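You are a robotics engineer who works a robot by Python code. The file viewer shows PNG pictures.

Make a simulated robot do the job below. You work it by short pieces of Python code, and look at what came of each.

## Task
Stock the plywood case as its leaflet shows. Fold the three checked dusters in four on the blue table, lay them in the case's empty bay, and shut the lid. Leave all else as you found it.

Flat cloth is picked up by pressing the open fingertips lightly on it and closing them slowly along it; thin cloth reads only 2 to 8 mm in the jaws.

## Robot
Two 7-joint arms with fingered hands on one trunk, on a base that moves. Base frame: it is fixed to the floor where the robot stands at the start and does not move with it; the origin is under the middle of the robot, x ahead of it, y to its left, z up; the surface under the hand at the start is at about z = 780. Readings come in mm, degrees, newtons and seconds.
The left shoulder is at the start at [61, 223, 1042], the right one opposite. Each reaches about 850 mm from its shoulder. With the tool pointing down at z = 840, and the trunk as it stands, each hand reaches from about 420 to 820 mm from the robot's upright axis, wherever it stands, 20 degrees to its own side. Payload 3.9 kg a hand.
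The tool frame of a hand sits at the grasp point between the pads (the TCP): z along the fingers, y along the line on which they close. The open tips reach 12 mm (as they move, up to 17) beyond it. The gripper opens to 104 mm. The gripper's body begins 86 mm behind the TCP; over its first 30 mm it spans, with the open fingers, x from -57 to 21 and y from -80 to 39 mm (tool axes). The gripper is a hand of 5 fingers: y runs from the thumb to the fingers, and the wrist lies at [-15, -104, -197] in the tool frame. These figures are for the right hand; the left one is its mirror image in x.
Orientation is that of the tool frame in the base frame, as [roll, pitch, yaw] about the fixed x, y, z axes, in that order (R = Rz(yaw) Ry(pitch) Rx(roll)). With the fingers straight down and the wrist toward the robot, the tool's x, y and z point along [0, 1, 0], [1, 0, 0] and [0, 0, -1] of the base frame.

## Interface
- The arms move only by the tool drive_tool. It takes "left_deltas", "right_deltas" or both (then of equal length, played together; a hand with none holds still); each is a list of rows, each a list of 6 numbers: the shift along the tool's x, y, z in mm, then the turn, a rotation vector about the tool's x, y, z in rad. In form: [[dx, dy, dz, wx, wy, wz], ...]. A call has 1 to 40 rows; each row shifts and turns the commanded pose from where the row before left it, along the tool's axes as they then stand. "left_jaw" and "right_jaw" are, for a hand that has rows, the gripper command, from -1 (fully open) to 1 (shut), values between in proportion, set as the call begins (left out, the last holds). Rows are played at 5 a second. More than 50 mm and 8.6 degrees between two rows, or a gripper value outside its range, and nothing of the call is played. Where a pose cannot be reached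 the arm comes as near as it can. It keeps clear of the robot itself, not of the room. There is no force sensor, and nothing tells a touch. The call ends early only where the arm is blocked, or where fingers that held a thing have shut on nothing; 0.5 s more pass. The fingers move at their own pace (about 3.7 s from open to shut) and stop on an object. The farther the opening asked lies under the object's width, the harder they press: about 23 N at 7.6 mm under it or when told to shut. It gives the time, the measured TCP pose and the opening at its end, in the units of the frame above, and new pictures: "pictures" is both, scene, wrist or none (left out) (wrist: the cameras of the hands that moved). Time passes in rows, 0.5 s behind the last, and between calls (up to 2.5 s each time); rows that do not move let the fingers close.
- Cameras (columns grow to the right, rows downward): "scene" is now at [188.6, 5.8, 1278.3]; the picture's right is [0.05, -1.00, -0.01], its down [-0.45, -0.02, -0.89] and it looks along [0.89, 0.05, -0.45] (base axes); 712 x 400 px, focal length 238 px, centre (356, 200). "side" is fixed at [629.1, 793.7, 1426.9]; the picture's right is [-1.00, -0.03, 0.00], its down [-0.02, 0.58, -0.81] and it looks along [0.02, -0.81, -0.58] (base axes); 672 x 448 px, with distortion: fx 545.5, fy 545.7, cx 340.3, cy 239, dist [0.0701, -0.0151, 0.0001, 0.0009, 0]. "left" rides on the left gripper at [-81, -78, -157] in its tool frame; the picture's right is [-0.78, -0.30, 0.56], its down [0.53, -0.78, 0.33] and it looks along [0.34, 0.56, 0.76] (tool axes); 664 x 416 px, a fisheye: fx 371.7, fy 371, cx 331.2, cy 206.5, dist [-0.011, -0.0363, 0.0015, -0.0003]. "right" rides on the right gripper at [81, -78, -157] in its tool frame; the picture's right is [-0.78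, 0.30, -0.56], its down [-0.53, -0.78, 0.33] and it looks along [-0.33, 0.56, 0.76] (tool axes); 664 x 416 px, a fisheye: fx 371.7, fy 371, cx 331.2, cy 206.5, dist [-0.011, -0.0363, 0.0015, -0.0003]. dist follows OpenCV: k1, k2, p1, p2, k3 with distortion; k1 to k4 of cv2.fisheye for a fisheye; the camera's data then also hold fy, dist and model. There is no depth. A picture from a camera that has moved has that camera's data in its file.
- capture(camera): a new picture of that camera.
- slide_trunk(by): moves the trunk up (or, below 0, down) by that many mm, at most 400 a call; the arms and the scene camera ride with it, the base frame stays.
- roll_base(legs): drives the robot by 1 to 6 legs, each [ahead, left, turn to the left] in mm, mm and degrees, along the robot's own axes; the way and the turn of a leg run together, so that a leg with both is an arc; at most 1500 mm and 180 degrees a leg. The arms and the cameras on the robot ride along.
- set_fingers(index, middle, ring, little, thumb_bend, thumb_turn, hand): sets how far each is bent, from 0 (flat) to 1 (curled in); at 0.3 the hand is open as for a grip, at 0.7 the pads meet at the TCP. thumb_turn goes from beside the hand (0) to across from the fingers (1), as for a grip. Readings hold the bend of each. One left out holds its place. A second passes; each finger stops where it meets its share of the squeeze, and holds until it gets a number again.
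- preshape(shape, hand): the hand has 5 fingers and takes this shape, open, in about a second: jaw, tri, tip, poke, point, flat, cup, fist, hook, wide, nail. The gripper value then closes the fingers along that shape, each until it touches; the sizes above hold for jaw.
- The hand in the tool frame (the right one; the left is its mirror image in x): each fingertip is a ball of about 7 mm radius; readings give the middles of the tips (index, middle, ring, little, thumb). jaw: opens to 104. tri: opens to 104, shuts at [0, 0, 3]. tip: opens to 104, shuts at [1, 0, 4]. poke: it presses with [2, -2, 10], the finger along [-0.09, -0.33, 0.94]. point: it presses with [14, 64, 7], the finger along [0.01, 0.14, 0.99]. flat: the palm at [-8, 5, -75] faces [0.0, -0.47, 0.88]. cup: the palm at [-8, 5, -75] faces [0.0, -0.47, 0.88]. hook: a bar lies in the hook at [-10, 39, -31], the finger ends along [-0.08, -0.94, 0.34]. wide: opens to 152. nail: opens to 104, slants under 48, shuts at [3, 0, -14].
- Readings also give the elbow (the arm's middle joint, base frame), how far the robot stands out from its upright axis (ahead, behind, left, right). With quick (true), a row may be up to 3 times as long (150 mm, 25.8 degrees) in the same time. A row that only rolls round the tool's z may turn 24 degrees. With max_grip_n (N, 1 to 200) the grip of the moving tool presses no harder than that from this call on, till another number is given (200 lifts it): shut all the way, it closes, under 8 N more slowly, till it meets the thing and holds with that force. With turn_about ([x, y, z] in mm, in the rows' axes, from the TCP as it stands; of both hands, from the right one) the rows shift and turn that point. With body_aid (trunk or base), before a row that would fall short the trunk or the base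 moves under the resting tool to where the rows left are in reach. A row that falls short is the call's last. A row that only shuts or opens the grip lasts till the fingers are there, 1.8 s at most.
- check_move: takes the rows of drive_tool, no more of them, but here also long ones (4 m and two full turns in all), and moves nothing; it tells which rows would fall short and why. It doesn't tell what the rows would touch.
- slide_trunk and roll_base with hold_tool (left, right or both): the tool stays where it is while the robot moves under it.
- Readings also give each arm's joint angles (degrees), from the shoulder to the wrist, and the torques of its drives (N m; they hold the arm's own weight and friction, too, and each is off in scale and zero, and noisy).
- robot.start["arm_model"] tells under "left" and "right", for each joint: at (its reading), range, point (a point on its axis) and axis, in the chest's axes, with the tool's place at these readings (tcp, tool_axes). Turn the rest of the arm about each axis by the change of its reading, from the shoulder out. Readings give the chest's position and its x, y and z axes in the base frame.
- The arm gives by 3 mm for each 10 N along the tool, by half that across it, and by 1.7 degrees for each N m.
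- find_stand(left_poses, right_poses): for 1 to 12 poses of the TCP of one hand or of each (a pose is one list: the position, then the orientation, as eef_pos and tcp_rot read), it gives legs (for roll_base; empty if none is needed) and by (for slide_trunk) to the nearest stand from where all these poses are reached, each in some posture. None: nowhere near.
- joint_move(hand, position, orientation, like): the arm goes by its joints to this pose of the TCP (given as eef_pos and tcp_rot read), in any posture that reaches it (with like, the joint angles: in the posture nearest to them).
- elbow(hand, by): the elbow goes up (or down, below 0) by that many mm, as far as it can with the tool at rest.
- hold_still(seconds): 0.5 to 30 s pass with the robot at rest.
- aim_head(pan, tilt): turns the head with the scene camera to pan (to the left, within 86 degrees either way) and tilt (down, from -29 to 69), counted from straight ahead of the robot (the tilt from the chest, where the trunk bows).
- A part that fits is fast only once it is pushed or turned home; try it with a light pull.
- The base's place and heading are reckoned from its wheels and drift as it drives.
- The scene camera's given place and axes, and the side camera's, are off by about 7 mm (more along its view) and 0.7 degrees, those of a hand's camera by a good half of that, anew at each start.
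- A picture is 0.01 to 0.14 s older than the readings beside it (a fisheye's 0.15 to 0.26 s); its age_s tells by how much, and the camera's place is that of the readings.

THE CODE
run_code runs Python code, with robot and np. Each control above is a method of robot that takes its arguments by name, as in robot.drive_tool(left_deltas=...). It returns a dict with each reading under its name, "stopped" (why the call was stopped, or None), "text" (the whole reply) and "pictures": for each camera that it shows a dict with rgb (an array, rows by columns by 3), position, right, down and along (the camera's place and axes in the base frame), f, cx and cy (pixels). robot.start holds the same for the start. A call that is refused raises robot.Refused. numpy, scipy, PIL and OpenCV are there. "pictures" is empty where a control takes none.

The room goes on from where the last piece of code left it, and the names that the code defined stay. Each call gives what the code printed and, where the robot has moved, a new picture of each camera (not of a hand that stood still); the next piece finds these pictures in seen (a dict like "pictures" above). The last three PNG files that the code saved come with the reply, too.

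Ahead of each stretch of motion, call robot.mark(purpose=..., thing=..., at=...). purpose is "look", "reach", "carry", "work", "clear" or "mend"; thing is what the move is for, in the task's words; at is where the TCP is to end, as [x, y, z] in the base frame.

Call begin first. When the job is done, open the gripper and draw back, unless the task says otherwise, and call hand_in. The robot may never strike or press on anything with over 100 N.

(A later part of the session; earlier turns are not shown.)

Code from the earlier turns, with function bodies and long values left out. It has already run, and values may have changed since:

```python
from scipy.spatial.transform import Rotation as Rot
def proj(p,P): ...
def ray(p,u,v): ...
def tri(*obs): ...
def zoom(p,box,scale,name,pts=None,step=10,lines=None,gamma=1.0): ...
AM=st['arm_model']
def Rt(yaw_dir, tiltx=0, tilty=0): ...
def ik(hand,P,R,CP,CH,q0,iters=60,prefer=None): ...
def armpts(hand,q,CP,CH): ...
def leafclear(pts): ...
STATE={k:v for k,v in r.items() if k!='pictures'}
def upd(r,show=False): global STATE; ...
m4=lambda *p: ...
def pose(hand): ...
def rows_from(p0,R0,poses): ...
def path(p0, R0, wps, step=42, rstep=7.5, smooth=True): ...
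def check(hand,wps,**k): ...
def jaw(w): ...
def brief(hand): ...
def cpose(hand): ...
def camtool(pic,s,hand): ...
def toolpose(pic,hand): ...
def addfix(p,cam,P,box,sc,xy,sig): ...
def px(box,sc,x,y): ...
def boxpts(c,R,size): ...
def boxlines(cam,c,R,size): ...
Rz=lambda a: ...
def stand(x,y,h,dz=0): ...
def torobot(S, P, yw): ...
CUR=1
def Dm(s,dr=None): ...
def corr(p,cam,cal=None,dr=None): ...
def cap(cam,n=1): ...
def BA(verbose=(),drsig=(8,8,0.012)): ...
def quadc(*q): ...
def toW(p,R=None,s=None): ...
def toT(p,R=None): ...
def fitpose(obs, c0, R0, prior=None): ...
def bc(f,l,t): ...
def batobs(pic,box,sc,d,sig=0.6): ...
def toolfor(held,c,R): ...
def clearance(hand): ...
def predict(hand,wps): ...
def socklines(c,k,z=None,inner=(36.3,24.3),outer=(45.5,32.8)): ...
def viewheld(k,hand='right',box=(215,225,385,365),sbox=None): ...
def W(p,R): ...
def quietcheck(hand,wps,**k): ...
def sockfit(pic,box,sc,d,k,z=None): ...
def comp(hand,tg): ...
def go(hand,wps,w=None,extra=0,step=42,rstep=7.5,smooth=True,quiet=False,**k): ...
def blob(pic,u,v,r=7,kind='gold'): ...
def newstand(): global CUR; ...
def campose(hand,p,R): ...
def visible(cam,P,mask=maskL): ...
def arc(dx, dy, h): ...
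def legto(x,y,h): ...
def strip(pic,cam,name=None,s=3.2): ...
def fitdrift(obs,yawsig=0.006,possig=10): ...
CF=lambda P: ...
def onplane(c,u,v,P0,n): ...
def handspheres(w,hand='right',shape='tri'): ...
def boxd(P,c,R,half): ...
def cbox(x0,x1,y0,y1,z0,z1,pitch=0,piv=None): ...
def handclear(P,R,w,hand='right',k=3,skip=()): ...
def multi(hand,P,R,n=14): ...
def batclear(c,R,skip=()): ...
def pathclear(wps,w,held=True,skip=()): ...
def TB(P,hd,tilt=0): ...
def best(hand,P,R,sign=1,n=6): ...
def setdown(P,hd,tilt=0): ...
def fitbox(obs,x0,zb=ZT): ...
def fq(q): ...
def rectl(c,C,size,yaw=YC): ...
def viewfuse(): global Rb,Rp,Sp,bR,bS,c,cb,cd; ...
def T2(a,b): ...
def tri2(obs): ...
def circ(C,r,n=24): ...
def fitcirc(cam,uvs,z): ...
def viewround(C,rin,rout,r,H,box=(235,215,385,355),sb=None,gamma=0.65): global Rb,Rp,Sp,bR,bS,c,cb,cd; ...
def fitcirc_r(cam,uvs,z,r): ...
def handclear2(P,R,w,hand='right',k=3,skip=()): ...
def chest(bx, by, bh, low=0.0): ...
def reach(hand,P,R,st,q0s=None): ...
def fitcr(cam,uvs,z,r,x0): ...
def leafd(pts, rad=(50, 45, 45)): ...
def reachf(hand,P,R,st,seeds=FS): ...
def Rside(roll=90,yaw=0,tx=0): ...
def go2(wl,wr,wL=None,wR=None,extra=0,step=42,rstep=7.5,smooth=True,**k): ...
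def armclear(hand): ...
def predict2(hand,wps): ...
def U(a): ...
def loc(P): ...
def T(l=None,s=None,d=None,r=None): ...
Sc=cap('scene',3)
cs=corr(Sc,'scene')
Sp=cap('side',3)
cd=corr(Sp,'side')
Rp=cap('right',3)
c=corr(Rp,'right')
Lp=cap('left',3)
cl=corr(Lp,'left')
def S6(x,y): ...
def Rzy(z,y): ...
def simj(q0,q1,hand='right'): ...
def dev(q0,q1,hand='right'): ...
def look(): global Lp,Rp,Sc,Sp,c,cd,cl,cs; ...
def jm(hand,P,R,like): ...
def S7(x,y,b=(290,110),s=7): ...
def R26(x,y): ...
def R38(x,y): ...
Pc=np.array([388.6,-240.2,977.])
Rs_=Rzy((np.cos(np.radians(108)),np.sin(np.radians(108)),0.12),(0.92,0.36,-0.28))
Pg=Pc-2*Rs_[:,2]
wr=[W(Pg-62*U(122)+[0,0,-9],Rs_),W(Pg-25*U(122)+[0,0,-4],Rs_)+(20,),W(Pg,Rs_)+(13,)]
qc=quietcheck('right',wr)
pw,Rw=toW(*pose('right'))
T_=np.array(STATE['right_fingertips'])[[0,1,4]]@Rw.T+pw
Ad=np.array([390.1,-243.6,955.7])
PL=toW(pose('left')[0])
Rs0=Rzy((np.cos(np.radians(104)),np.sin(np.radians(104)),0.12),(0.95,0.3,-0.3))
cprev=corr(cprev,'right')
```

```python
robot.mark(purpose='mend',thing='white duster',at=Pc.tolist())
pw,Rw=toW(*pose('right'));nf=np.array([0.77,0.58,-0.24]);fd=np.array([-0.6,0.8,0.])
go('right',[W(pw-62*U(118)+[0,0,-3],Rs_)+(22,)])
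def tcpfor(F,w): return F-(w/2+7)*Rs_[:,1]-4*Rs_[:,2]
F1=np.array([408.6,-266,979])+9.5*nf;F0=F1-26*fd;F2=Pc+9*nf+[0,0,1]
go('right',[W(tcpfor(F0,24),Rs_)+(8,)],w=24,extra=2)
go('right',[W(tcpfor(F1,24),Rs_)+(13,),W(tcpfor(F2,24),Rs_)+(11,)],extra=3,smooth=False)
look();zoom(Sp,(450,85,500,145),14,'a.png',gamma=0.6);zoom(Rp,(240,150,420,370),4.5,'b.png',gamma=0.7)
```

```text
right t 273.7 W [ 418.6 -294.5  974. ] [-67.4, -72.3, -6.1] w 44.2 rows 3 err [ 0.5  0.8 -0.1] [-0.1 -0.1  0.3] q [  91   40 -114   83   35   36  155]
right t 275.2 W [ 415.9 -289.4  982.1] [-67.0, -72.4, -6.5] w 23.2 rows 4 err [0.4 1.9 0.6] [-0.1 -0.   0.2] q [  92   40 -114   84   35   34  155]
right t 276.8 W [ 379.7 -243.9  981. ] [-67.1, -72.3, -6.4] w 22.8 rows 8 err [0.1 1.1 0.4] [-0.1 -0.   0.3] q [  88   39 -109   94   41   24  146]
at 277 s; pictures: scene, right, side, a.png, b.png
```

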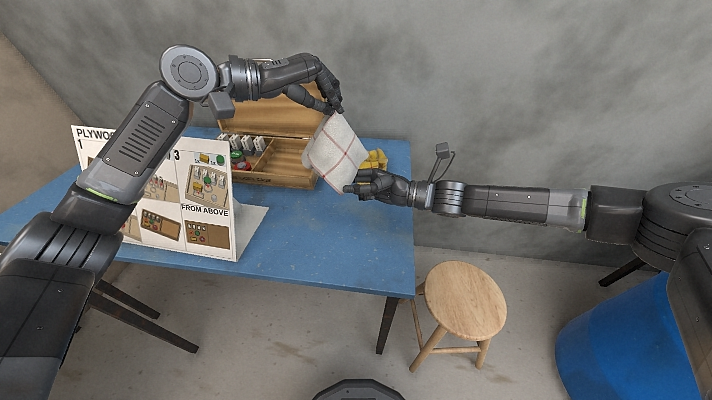

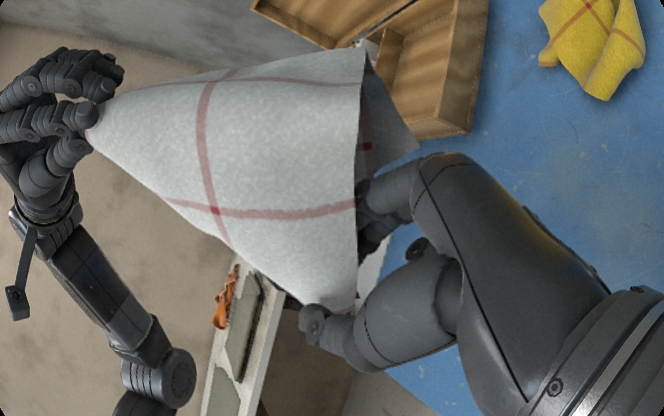

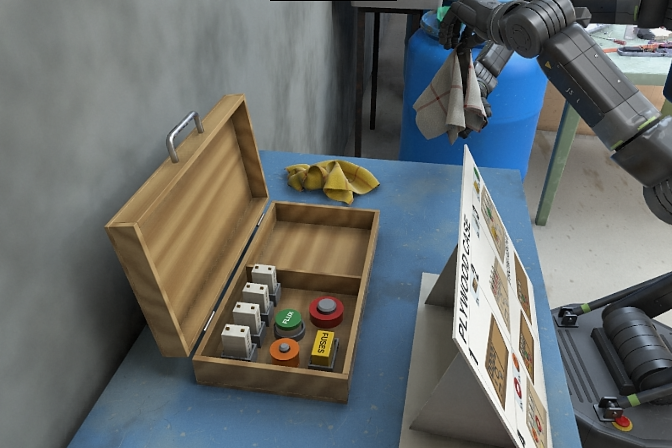

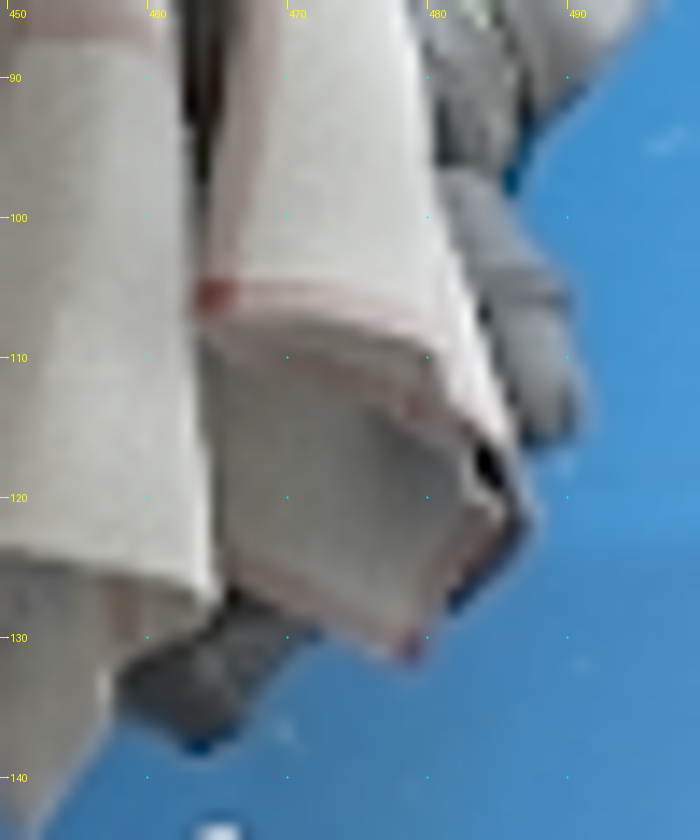

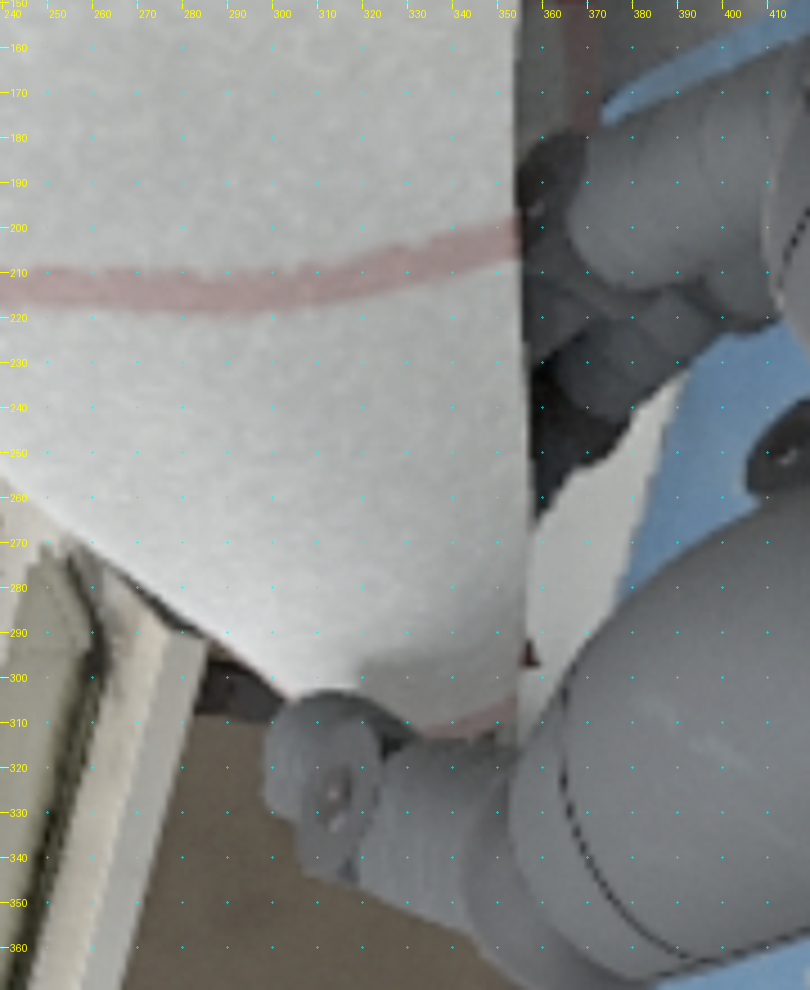

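```python
look()
pw,Rw=toW(*pose('right'));T_=np.array(STATE['right_fingertips'])[[0,1,4]]@Rw.T+pw;print(T_.round(),proj(cd,T_).round(1),proj(c,T_).round(1),proj(cs,T_).round(1))
zoom(Sp,(450,85,500,145),15,'a.png',gamma=0.6,pts=proj(cd,T_))
zoom(Rp,(280,130,420,350),4.5,'b.png',gamma=0.5,pts=proj(c,T_))
zoom(Sc,(310,150,390,210),12,'c.png',gamma=0.8,pts=proj(cs,T_))
print('dot',tri((c,357.5,295.5),(cd,478.7,131)))
```

```text
[[ 398. -234.  984.]
 [ 392. -234.  967.]
 [ 361. -247.  987.]] [[468.7 117. ]
 [470.5 125.1]
 [486.6 113.2]] [[322.7 249.1]
 [346.8 265.2]
 [314.  318.3]] [[340.6 177.9]
 [340.7 185.2]
 [346.1 188.4]]
dot (array([ 375.5, -231.8,  955.7]), [[-0.7, 1.2], [-0.4, 0.1]])
at 277 s; pictures: a.png, b.png, c.png
```

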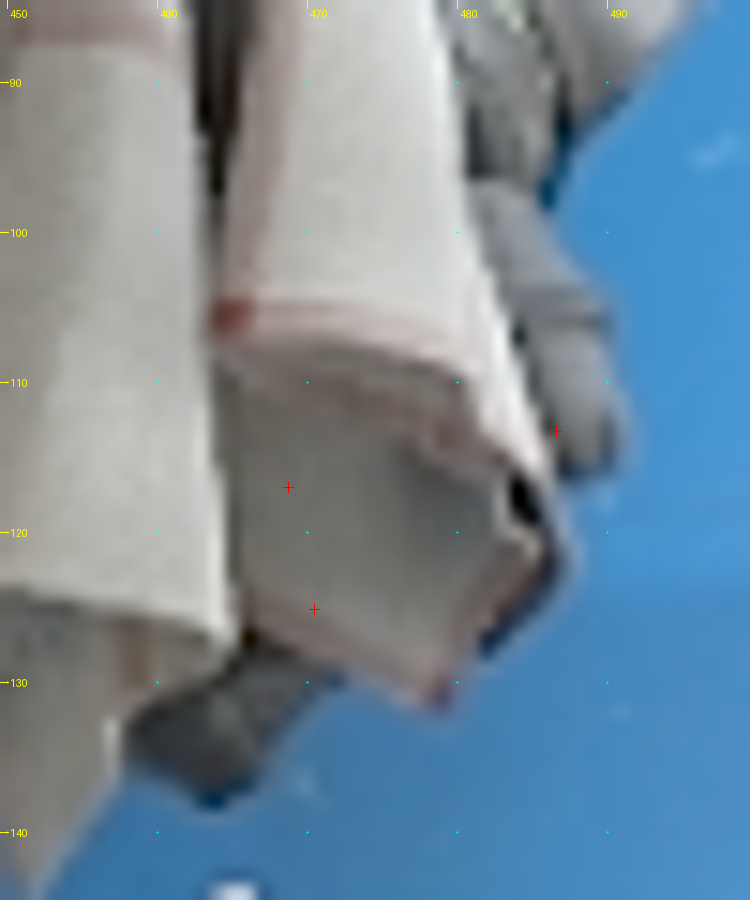

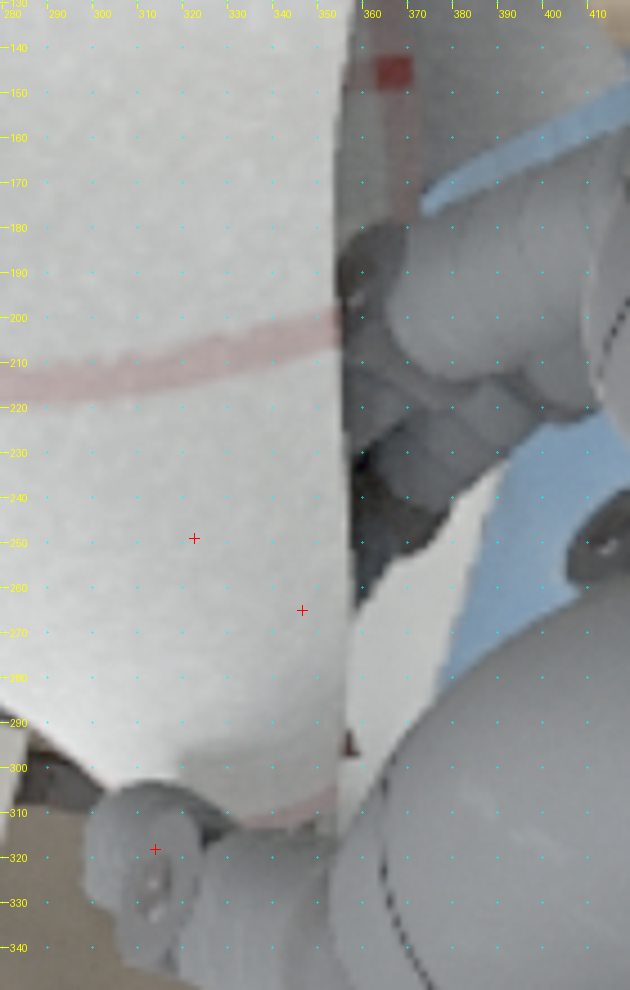

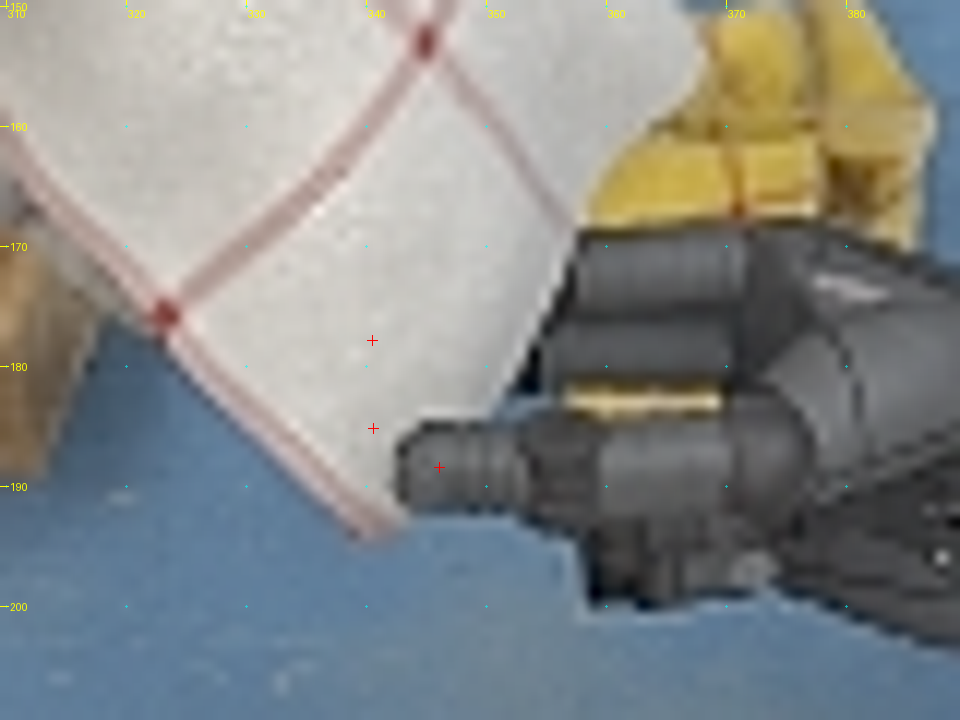

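```python
import inspect
look()
print(STATE.keys() if hasattr(STATE,'keys') else STATE)
```

```text
90 'int' object has no attribute '__name__'
dict_keys(['stopped', 'text', 'clock', 'left_eef_pos', 'left_tcp_rot', 'left_grip_width', 'left_shape', 'left_bend', 'left_fingertips', 'left_joint angles', 'left_joint torques', 'left_elbow', 'right_eef_pos', 'right_tcp_rot', 'right_grip_width', 'right_shape', 'right_bend', 'right_fingertips', 'right_joint angles', 'right_joint torques', 'right_elbow', "right joints allow a turn about the tool's z of", 'trunk travel left (down, up)', 'robot x, y, heading', 'stands out', 'chest position', 'chest axes', 'head pan, tilt'])
at 277 s; pictures: none, as the robot has not moved
```

```python
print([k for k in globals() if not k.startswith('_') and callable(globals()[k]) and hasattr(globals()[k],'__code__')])
for k in ('left_eef_pos','left_tcp_rot','right_eef_pos','right_tcp_rot','right_grip_width','right_fingertips','left_fingertips','right_joint angles','left_joint angles','robot x, y, heading','chest position','trunk travel left (down, up)'):
    print(k, STATE[k])
print(pose('right')); print(pose('left'))
from PIL import Image
Image.fromarray(Sc['rgb']).save('a.png'); Image.fromarray(Sp['rgb']).save('b.png'); Image.fromarray(Rp['rgb']).save('c.png')
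print(Sc.keys(), cs.keys() if hasattr(cs,'keys') else cs)
```

```text
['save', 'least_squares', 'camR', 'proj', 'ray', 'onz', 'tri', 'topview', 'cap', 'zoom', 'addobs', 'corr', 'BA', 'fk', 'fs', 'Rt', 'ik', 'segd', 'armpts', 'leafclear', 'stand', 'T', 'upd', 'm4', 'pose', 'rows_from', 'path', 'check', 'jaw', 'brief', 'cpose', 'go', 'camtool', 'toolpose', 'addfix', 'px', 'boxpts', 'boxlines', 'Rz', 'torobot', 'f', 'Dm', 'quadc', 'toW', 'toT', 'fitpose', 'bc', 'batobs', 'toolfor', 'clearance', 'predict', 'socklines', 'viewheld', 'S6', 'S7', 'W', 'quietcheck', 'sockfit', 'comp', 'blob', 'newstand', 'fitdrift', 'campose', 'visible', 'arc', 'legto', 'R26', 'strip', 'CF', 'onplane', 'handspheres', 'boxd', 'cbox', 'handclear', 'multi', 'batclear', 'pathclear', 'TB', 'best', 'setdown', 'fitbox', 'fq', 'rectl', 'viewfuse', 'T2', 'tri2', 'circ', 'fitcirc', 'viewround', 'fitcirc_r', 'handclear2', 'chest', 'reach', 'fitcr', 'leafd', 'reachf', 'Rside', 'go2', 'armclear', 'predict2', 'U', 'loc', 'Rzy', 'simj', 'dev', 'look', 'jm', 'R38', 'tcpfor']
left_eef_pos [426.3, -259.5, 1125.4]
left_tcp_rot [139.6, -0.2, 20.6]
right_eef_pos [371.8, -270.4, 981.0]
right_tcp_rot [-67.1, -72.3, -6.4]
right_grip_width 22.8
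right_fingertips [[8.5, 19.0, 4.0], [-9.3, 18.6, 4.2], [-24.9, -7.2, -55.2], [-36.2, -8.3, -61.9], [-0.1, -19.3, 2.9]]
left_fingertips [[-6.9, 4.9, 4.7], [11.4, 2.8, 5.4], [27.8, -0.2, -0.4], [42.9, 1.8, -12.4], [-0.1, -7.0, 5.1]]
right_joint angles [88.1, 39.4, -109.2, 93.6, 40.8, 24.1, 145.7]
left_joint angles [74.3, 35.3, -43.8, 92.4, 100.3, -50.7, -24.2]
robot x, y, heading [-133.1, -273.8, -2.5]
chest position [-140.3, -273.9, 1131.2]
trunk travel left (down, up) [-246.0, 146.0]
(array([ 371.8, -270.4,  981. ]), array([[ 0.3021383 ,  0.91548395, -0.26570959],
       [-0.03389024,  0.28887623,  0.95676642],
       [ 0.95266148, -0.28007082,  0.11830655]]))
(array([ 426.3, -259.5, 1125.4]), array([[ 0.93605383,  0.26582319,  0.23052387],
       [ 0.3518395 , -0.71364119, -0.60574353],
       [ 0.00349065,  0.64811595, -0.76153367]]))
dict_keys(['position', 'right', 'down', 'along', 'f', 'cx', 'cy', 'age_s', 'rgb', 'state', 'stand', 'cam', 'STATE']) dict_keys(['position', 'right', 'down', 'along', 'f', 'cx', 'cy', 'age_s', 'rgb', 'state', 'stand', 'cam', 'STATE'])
at 277 s; pictures: a.png, b.png, c.png
```

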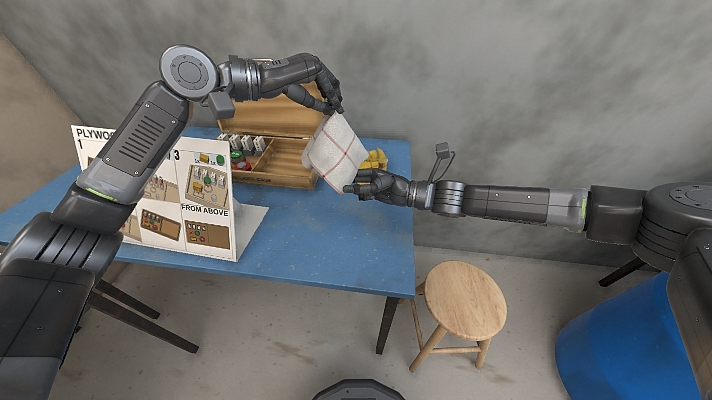

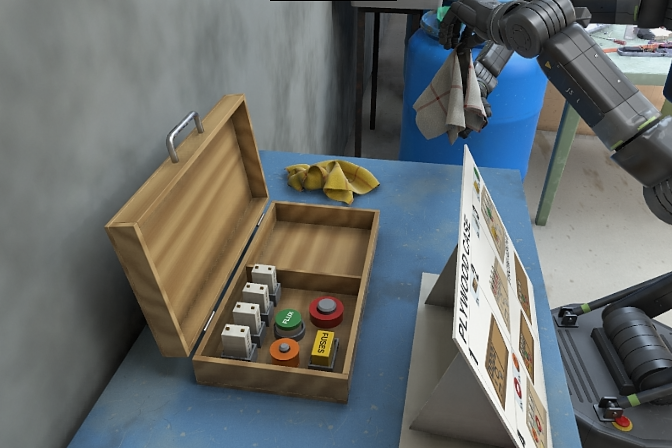

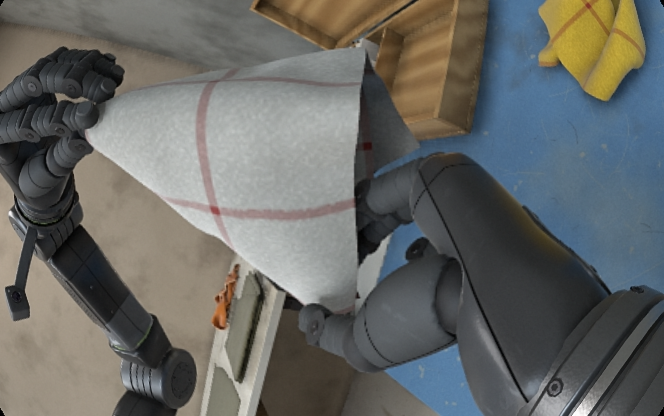

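```python
zoom(Rp,(240,120,480,380),4,'a.png',gamma=0.7,step=20)
zoom(Sp,(400,20,520,160),7,'b.png',gamma=0.7,step=20)
zoom(Sc,(290,100,410,220),7,'c.png',gamma=0.7,step=20)
```

```text
at 277 s; pictures: a.png, b.png, c.png
```

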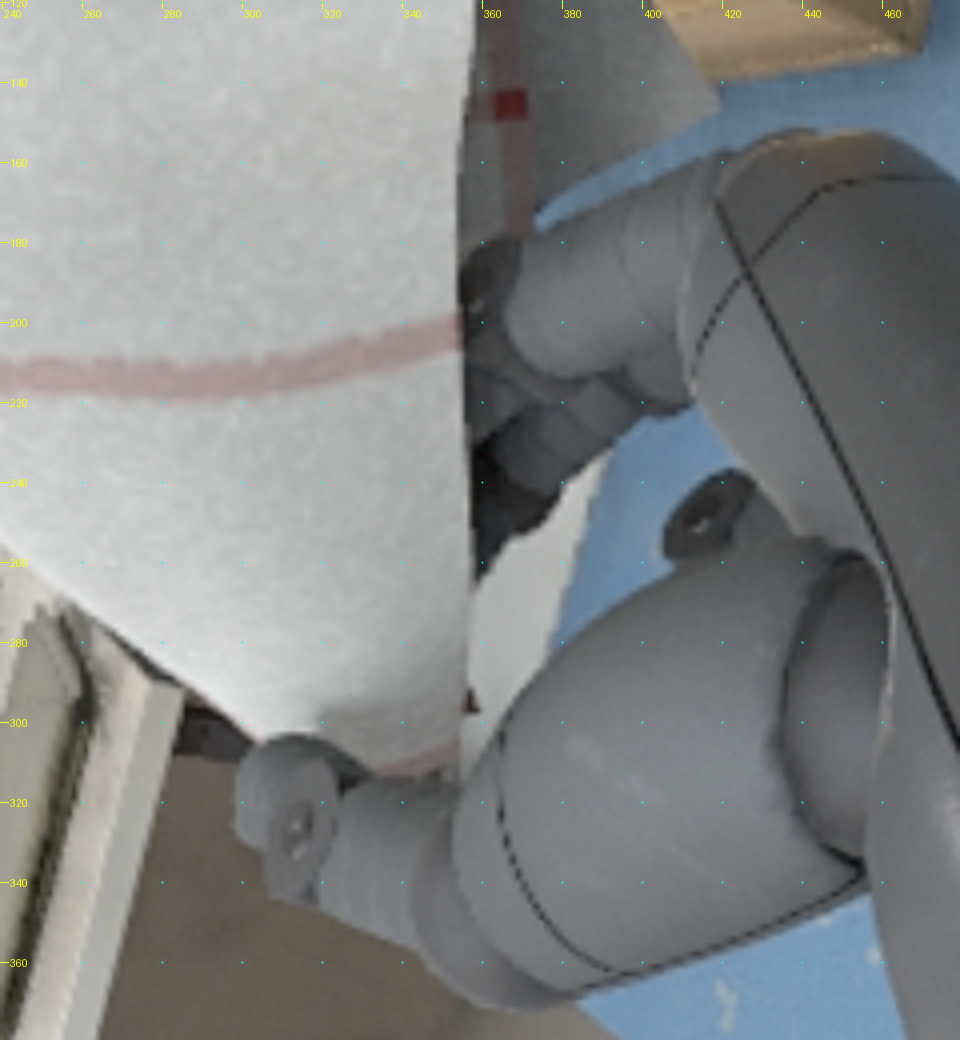

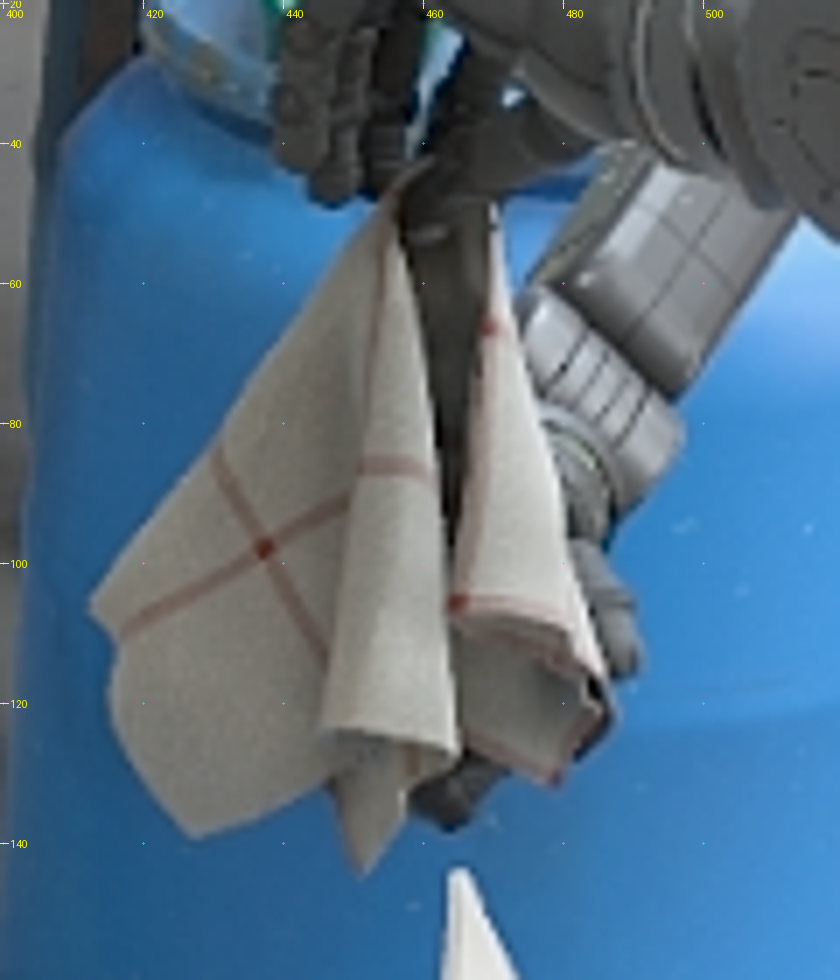

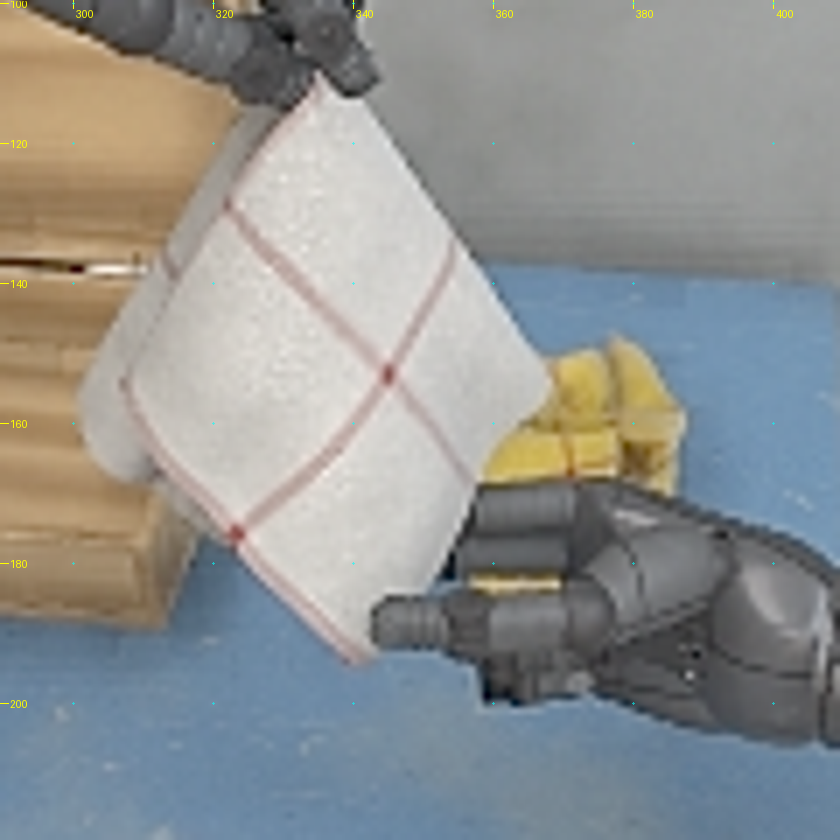

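```python
robot.mark(purpose="reach",thing="corner of the white duster",at=[372,-270,981])
r=upd(robot.drive_tool(right_deltas=[[0.]*6]*3,right_jaw=1.0,max_grip_n=20))
print(r['stopped'],STATE['right_grip_width'],STATE['right_fingertips'],STATE['right_bend'])
look()
zoom(Rp,(240,120,480,380),4,'a.png',gamma=0.7,step=20)
zoom(Sp,(400,20,520,160),7,'b.png',gamma=0.7,step=20)
zoom(Sc,(290,100,410,220),7,'c.png',gamma=0.7,step=20)
```

```text
None 0.0 [[8.7, -0.4, 2.9], [-9.4, 1.8, 5.4], [-25.2, -6.4, -63.8], [-37.1, -6.0, -70.3], [-0.5, -7.9, 3.4]] [0.71, 0.71, 1.0, 1.0, 0.7, 1.0]
at 280 s; pictures: scene, right, side, a.png, b.png, c.png
```

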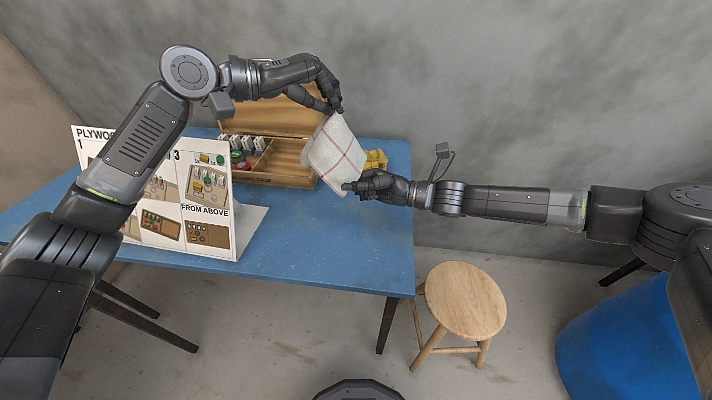

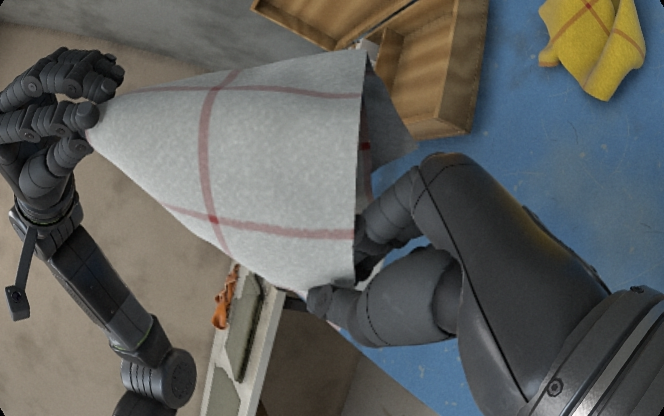

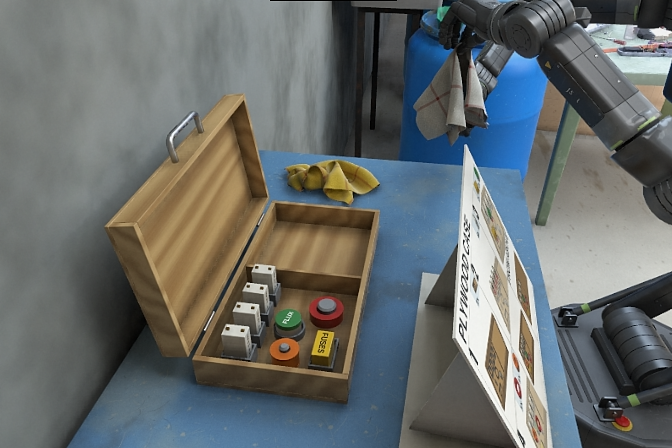

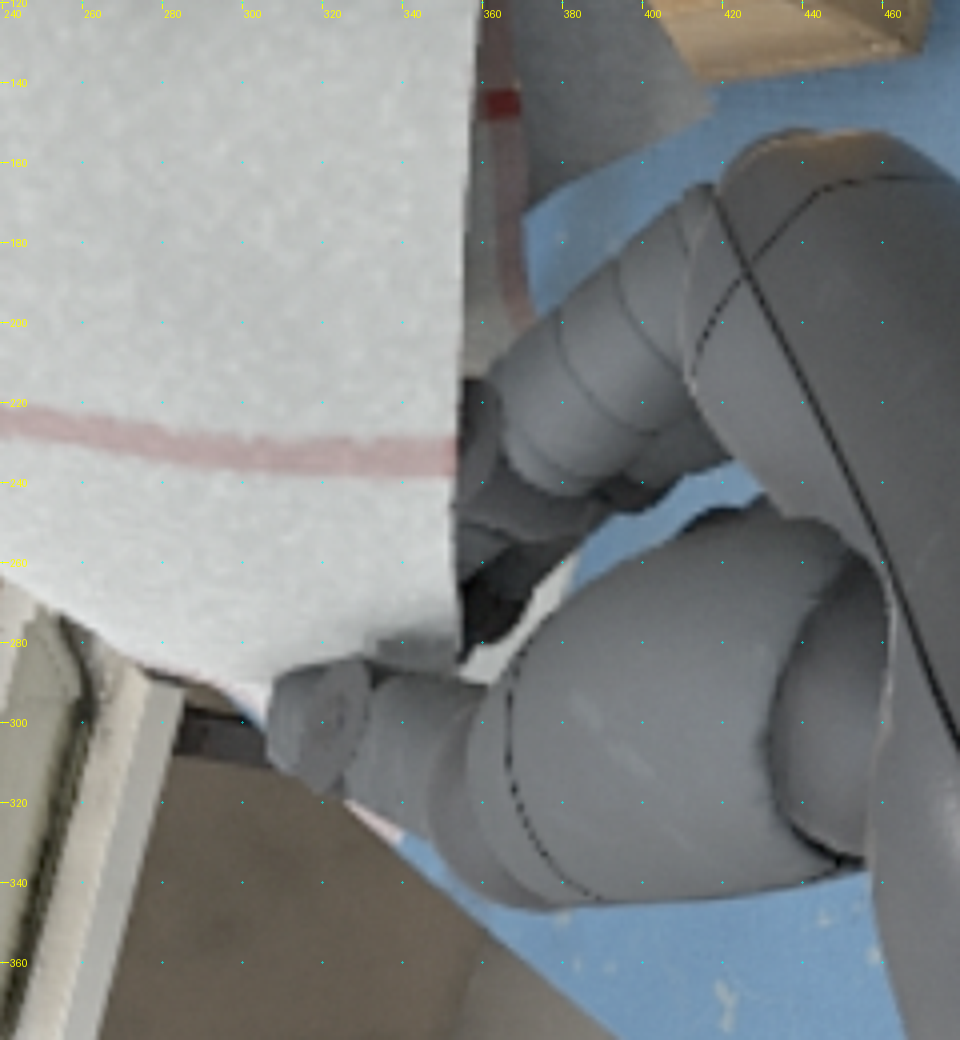

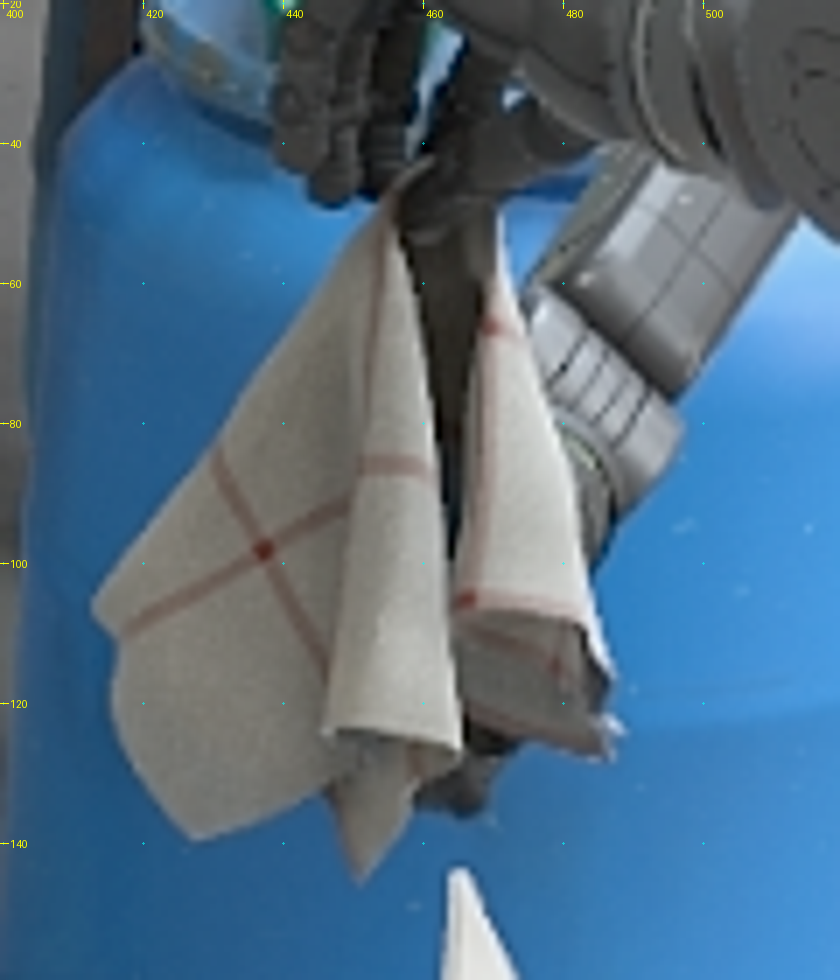

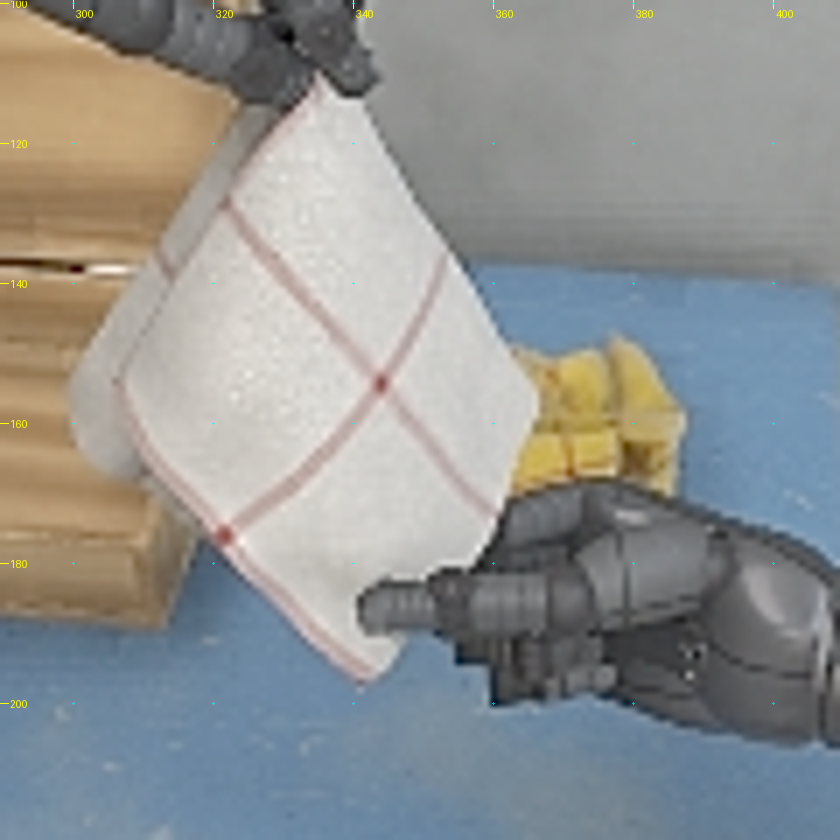

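```python
def tipsW(hand):
    p,R=pose(hand); P,RW=toW(p,R)
    return np.array([P+RW@np.array(t) for t in STATE[hand+'_fingertips']])
T_=tipsW('right'); print(T_.round(1))
zoom(Sp,(455,90,500,140),18,'a.png',gamma=0.6,step=10,pts=[proj(cd,t) for t in T_])
zoom(Lp,(0,0,664,416),1.6,'b.png',gamma=0.7,step=50,pts=[proj(cl,t) for t in T_])
print([proj(cd,t) for t in T_])
```

```text
[[ 381.  -241.6  989.8]
 [ 376.8 -238.1  972.3]
 [ 385.8 -305.8  951.4]
 [ 384.5 -311.6  939.2]
 [ 371.3 -243.3  983.2]]
Traceback (most recent call last):
  File "code180", line 5, in <module>
    zoom(Sp,(455,90,500,140),18,'a.png',gamma=0.6,step=10,pts=[proj(cd,t) for t in T_])
    ~~~~^^^^^^^^^^^^^^^^^^^^^^^^^^^^^^^^^^^^^^^^^^^^^^^^^^^^^^^^^^^^^^^^^^^^^^^^^^^^^^^
  File "code6", line 28, in zoom
    for u,v in pts:
        ^^^
ValueError: not enough values to unpack (expected 2, got 1)
at 280 s; pictures: none, as the robot has not moved
```

```python
print(proj(cd,T_))
zoom(Sp,(455,90,500,140),18,'a.png',gamma=0.6,step=10,pts=proj(cd,T_))
zoom(Lp,(0,0,664,416),1.6,'b.png',gamma=0.7,step=50,pts=proj(cl,T_))
```

```text
[[477.32103974 112.83673576]
 [478.37046731 121.95676658]
 [466.8228931  117.95838764]
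 [466.13482781 122.27477933]
 [481.57969678 115.68783013]]
at 280 s; pictures: a.png, b.png
```

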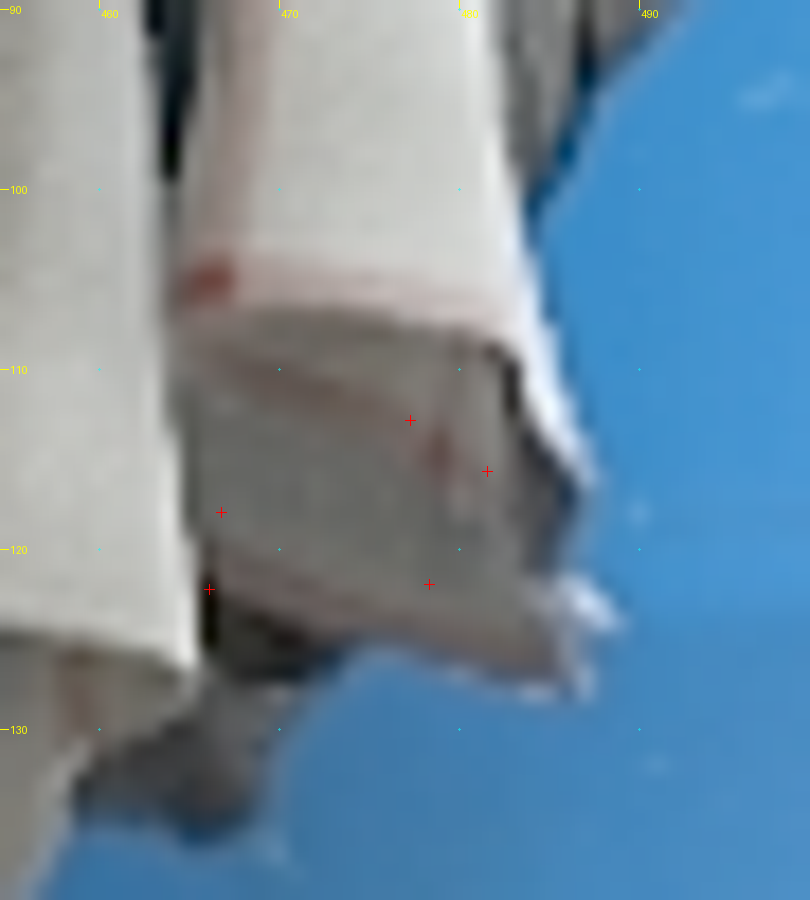

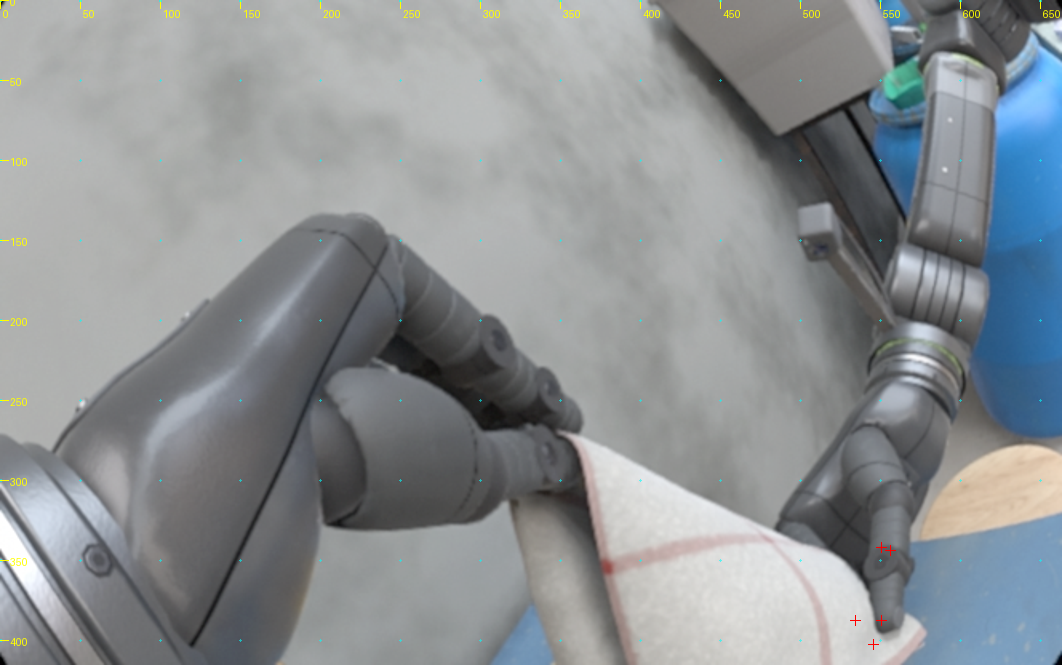

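```python
print(toW(*cpose('right'))[0],toW(*cpose('left'))[0])
from scipy.spatial.transform import Slerp
RW0=toW(*cpose('right'))[1]
def sl(Ra,Rb,t): return Slerp([0,1],Rot.from_matrix(np.array([Ra,Rb])))(t).as_matrix()
for yaw,tx,ty in [(20,-40,0),(35,-40,0),(45,-45,0),(30,-45,-20),(30,-45,20)]:
    RB=Rt(yaw,tx,ty)
    wr=[W((365,-305,1030),sl(RW0,RB,0.4)),W((365,-335,1115),RB)]
    wl=[W((432,-215,1105),Rt(-67,-40)),W((425,-205,1075),Rt(-67,-40))]
    print(yaw,tx,ty,np.degrees(Rot.from_matrix(RW0.T@RB).magnitude()).round(),go2(wl,wr,check=True))
    predict2('right',wr)
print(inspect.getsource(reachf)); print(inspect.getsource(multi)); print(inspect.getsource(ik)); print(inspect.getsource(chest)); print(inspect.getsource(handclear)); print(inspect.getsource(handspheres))
```

```text
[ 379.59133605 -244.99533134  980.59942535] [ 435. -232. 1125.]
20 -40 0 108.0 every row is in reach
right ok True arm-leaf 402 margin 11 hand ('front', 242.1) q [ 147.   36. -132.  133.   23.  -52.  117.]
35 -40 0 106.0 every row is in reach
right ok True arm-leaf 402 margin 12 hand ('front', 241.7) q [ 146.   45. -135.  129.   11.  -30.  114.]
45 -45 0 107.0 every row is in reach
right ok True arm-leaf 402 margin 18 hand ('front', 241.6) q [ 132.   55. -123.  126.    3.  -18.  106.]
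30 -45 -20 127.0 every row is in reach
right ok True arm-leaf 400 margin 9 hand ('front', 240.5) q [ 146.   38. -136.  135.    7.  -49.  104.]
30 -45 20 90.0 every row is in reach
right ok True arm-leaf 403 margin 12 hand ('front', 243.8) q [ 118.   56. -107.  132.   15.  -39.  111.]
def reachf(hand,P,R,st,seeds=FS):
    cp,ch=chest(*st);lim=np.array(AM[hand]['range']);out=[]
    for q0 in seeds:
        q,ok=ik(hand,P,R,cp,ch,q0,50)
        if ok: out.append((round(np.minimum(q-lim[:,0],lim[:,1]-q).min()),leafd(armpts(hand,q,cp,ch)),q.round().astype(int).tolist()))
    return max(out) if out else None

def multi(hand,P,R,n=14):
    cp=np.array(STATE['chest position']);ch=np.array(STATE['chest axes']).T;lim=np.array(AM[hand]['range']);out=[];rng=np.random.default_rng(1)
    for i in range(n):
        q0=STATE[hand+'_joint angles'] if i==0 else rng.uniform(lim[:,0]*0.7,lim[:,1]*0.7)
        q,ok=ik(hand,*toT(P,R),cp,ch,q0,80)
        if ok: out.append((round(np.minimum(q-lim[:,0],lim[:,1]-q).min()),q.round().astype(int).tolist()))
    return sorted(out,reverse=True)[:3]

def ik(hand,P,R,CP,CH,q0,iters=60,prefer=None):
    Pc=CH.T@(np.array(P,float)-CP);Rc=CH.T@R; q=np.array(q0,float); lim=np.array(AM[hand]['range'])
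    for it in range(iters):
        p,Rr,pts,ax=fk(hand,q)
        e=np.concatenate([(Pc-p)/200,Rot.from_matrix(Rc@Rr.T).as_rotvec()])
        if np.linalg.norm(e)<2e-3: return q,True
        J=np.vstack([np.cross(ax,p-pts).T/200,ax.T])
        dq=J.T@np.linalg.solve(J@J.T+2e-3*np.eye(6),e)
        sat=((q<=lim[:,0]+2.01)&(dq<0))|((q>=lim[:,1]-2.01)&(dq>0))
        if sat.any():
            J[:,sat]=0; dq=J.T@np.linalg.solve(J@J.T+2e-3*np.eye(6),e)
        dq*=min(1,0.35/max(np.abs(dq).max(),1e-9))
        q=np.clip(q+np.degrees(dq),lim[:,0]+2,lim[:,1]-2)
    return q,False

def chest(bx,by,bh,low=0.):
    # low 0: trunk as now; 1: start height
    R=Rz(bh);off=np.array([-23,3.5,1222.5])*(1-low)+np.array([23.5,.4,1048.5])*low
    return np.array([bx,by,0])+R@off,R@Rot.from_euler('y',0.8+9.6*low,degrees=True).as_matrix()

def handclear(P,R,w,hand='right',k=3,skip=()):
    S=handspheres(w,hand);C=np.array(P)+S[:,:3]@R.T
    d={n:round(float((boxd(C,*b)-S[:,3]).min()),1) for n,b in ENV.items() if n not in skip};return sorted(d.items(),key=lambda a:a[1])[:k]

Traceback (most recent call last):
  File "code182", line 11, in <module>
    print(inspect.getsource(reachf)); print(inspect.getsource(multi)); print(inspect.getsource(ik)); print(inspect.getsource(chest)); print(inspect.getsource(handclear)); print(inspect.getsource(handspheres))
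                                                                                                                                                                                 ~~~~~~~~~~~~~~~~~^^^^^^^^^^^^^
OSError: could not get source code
at 280 s; pictures: scene, side
```

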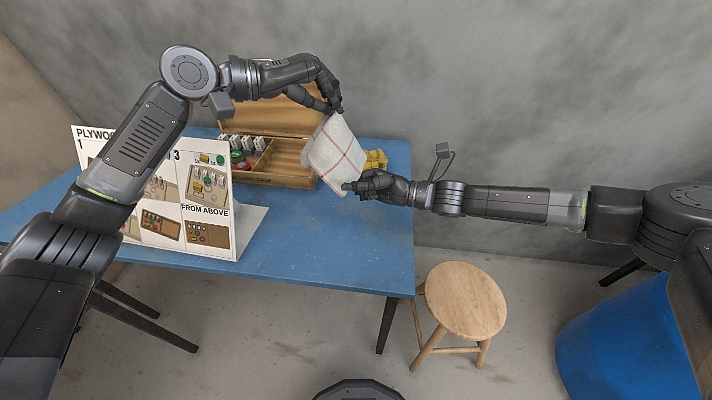

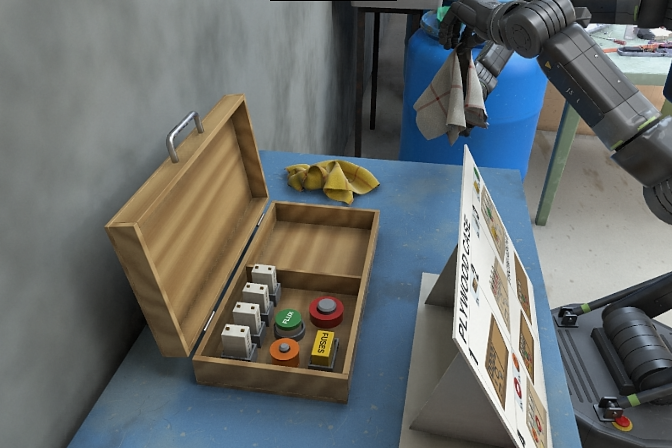

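```python
print(AM['right']['range'],AM['left']['range'])
RB=Rt(30,-40)
wr=[W((385,-305,1030),sl(RW0,RB,0.4)),W((410,-350,1110),RB)]
wl=[W((440,-222,1110),Rt(-67,-40)),W((445,-215,1085),Rt(-67,-40))]
print(go2(wl,wr,check=True)); predict2('right',wr); predict2('left',wl)
```

```text
[[-66.0, 170.0], [-23.0, 147.0], [-147.0, 147.0], [2.0, 144.0], [-164.0, 164.0], [-115.0, 115.0], [-172.0, 172.0]] [[-66.0, 170.0], [-23.0, 147.0], [-147.0, 147.0], [2.0, 144.0], [-164.0, 164.0], [-115.0, 115.0], [-172.0, 172.0]]
every row is in reach
right ok True arm-leaf 401 margin 10 hand ('front', 239.8) q [ 143.   42. -137.  122.   10.  -31.  116.]
left ok True arm-leaf 98 margin 53 hand ('leaf', 97.4) q [ 69.  36. -43.  90. 103. -50. -32.]
at 280 s; pictures: scene, side
```

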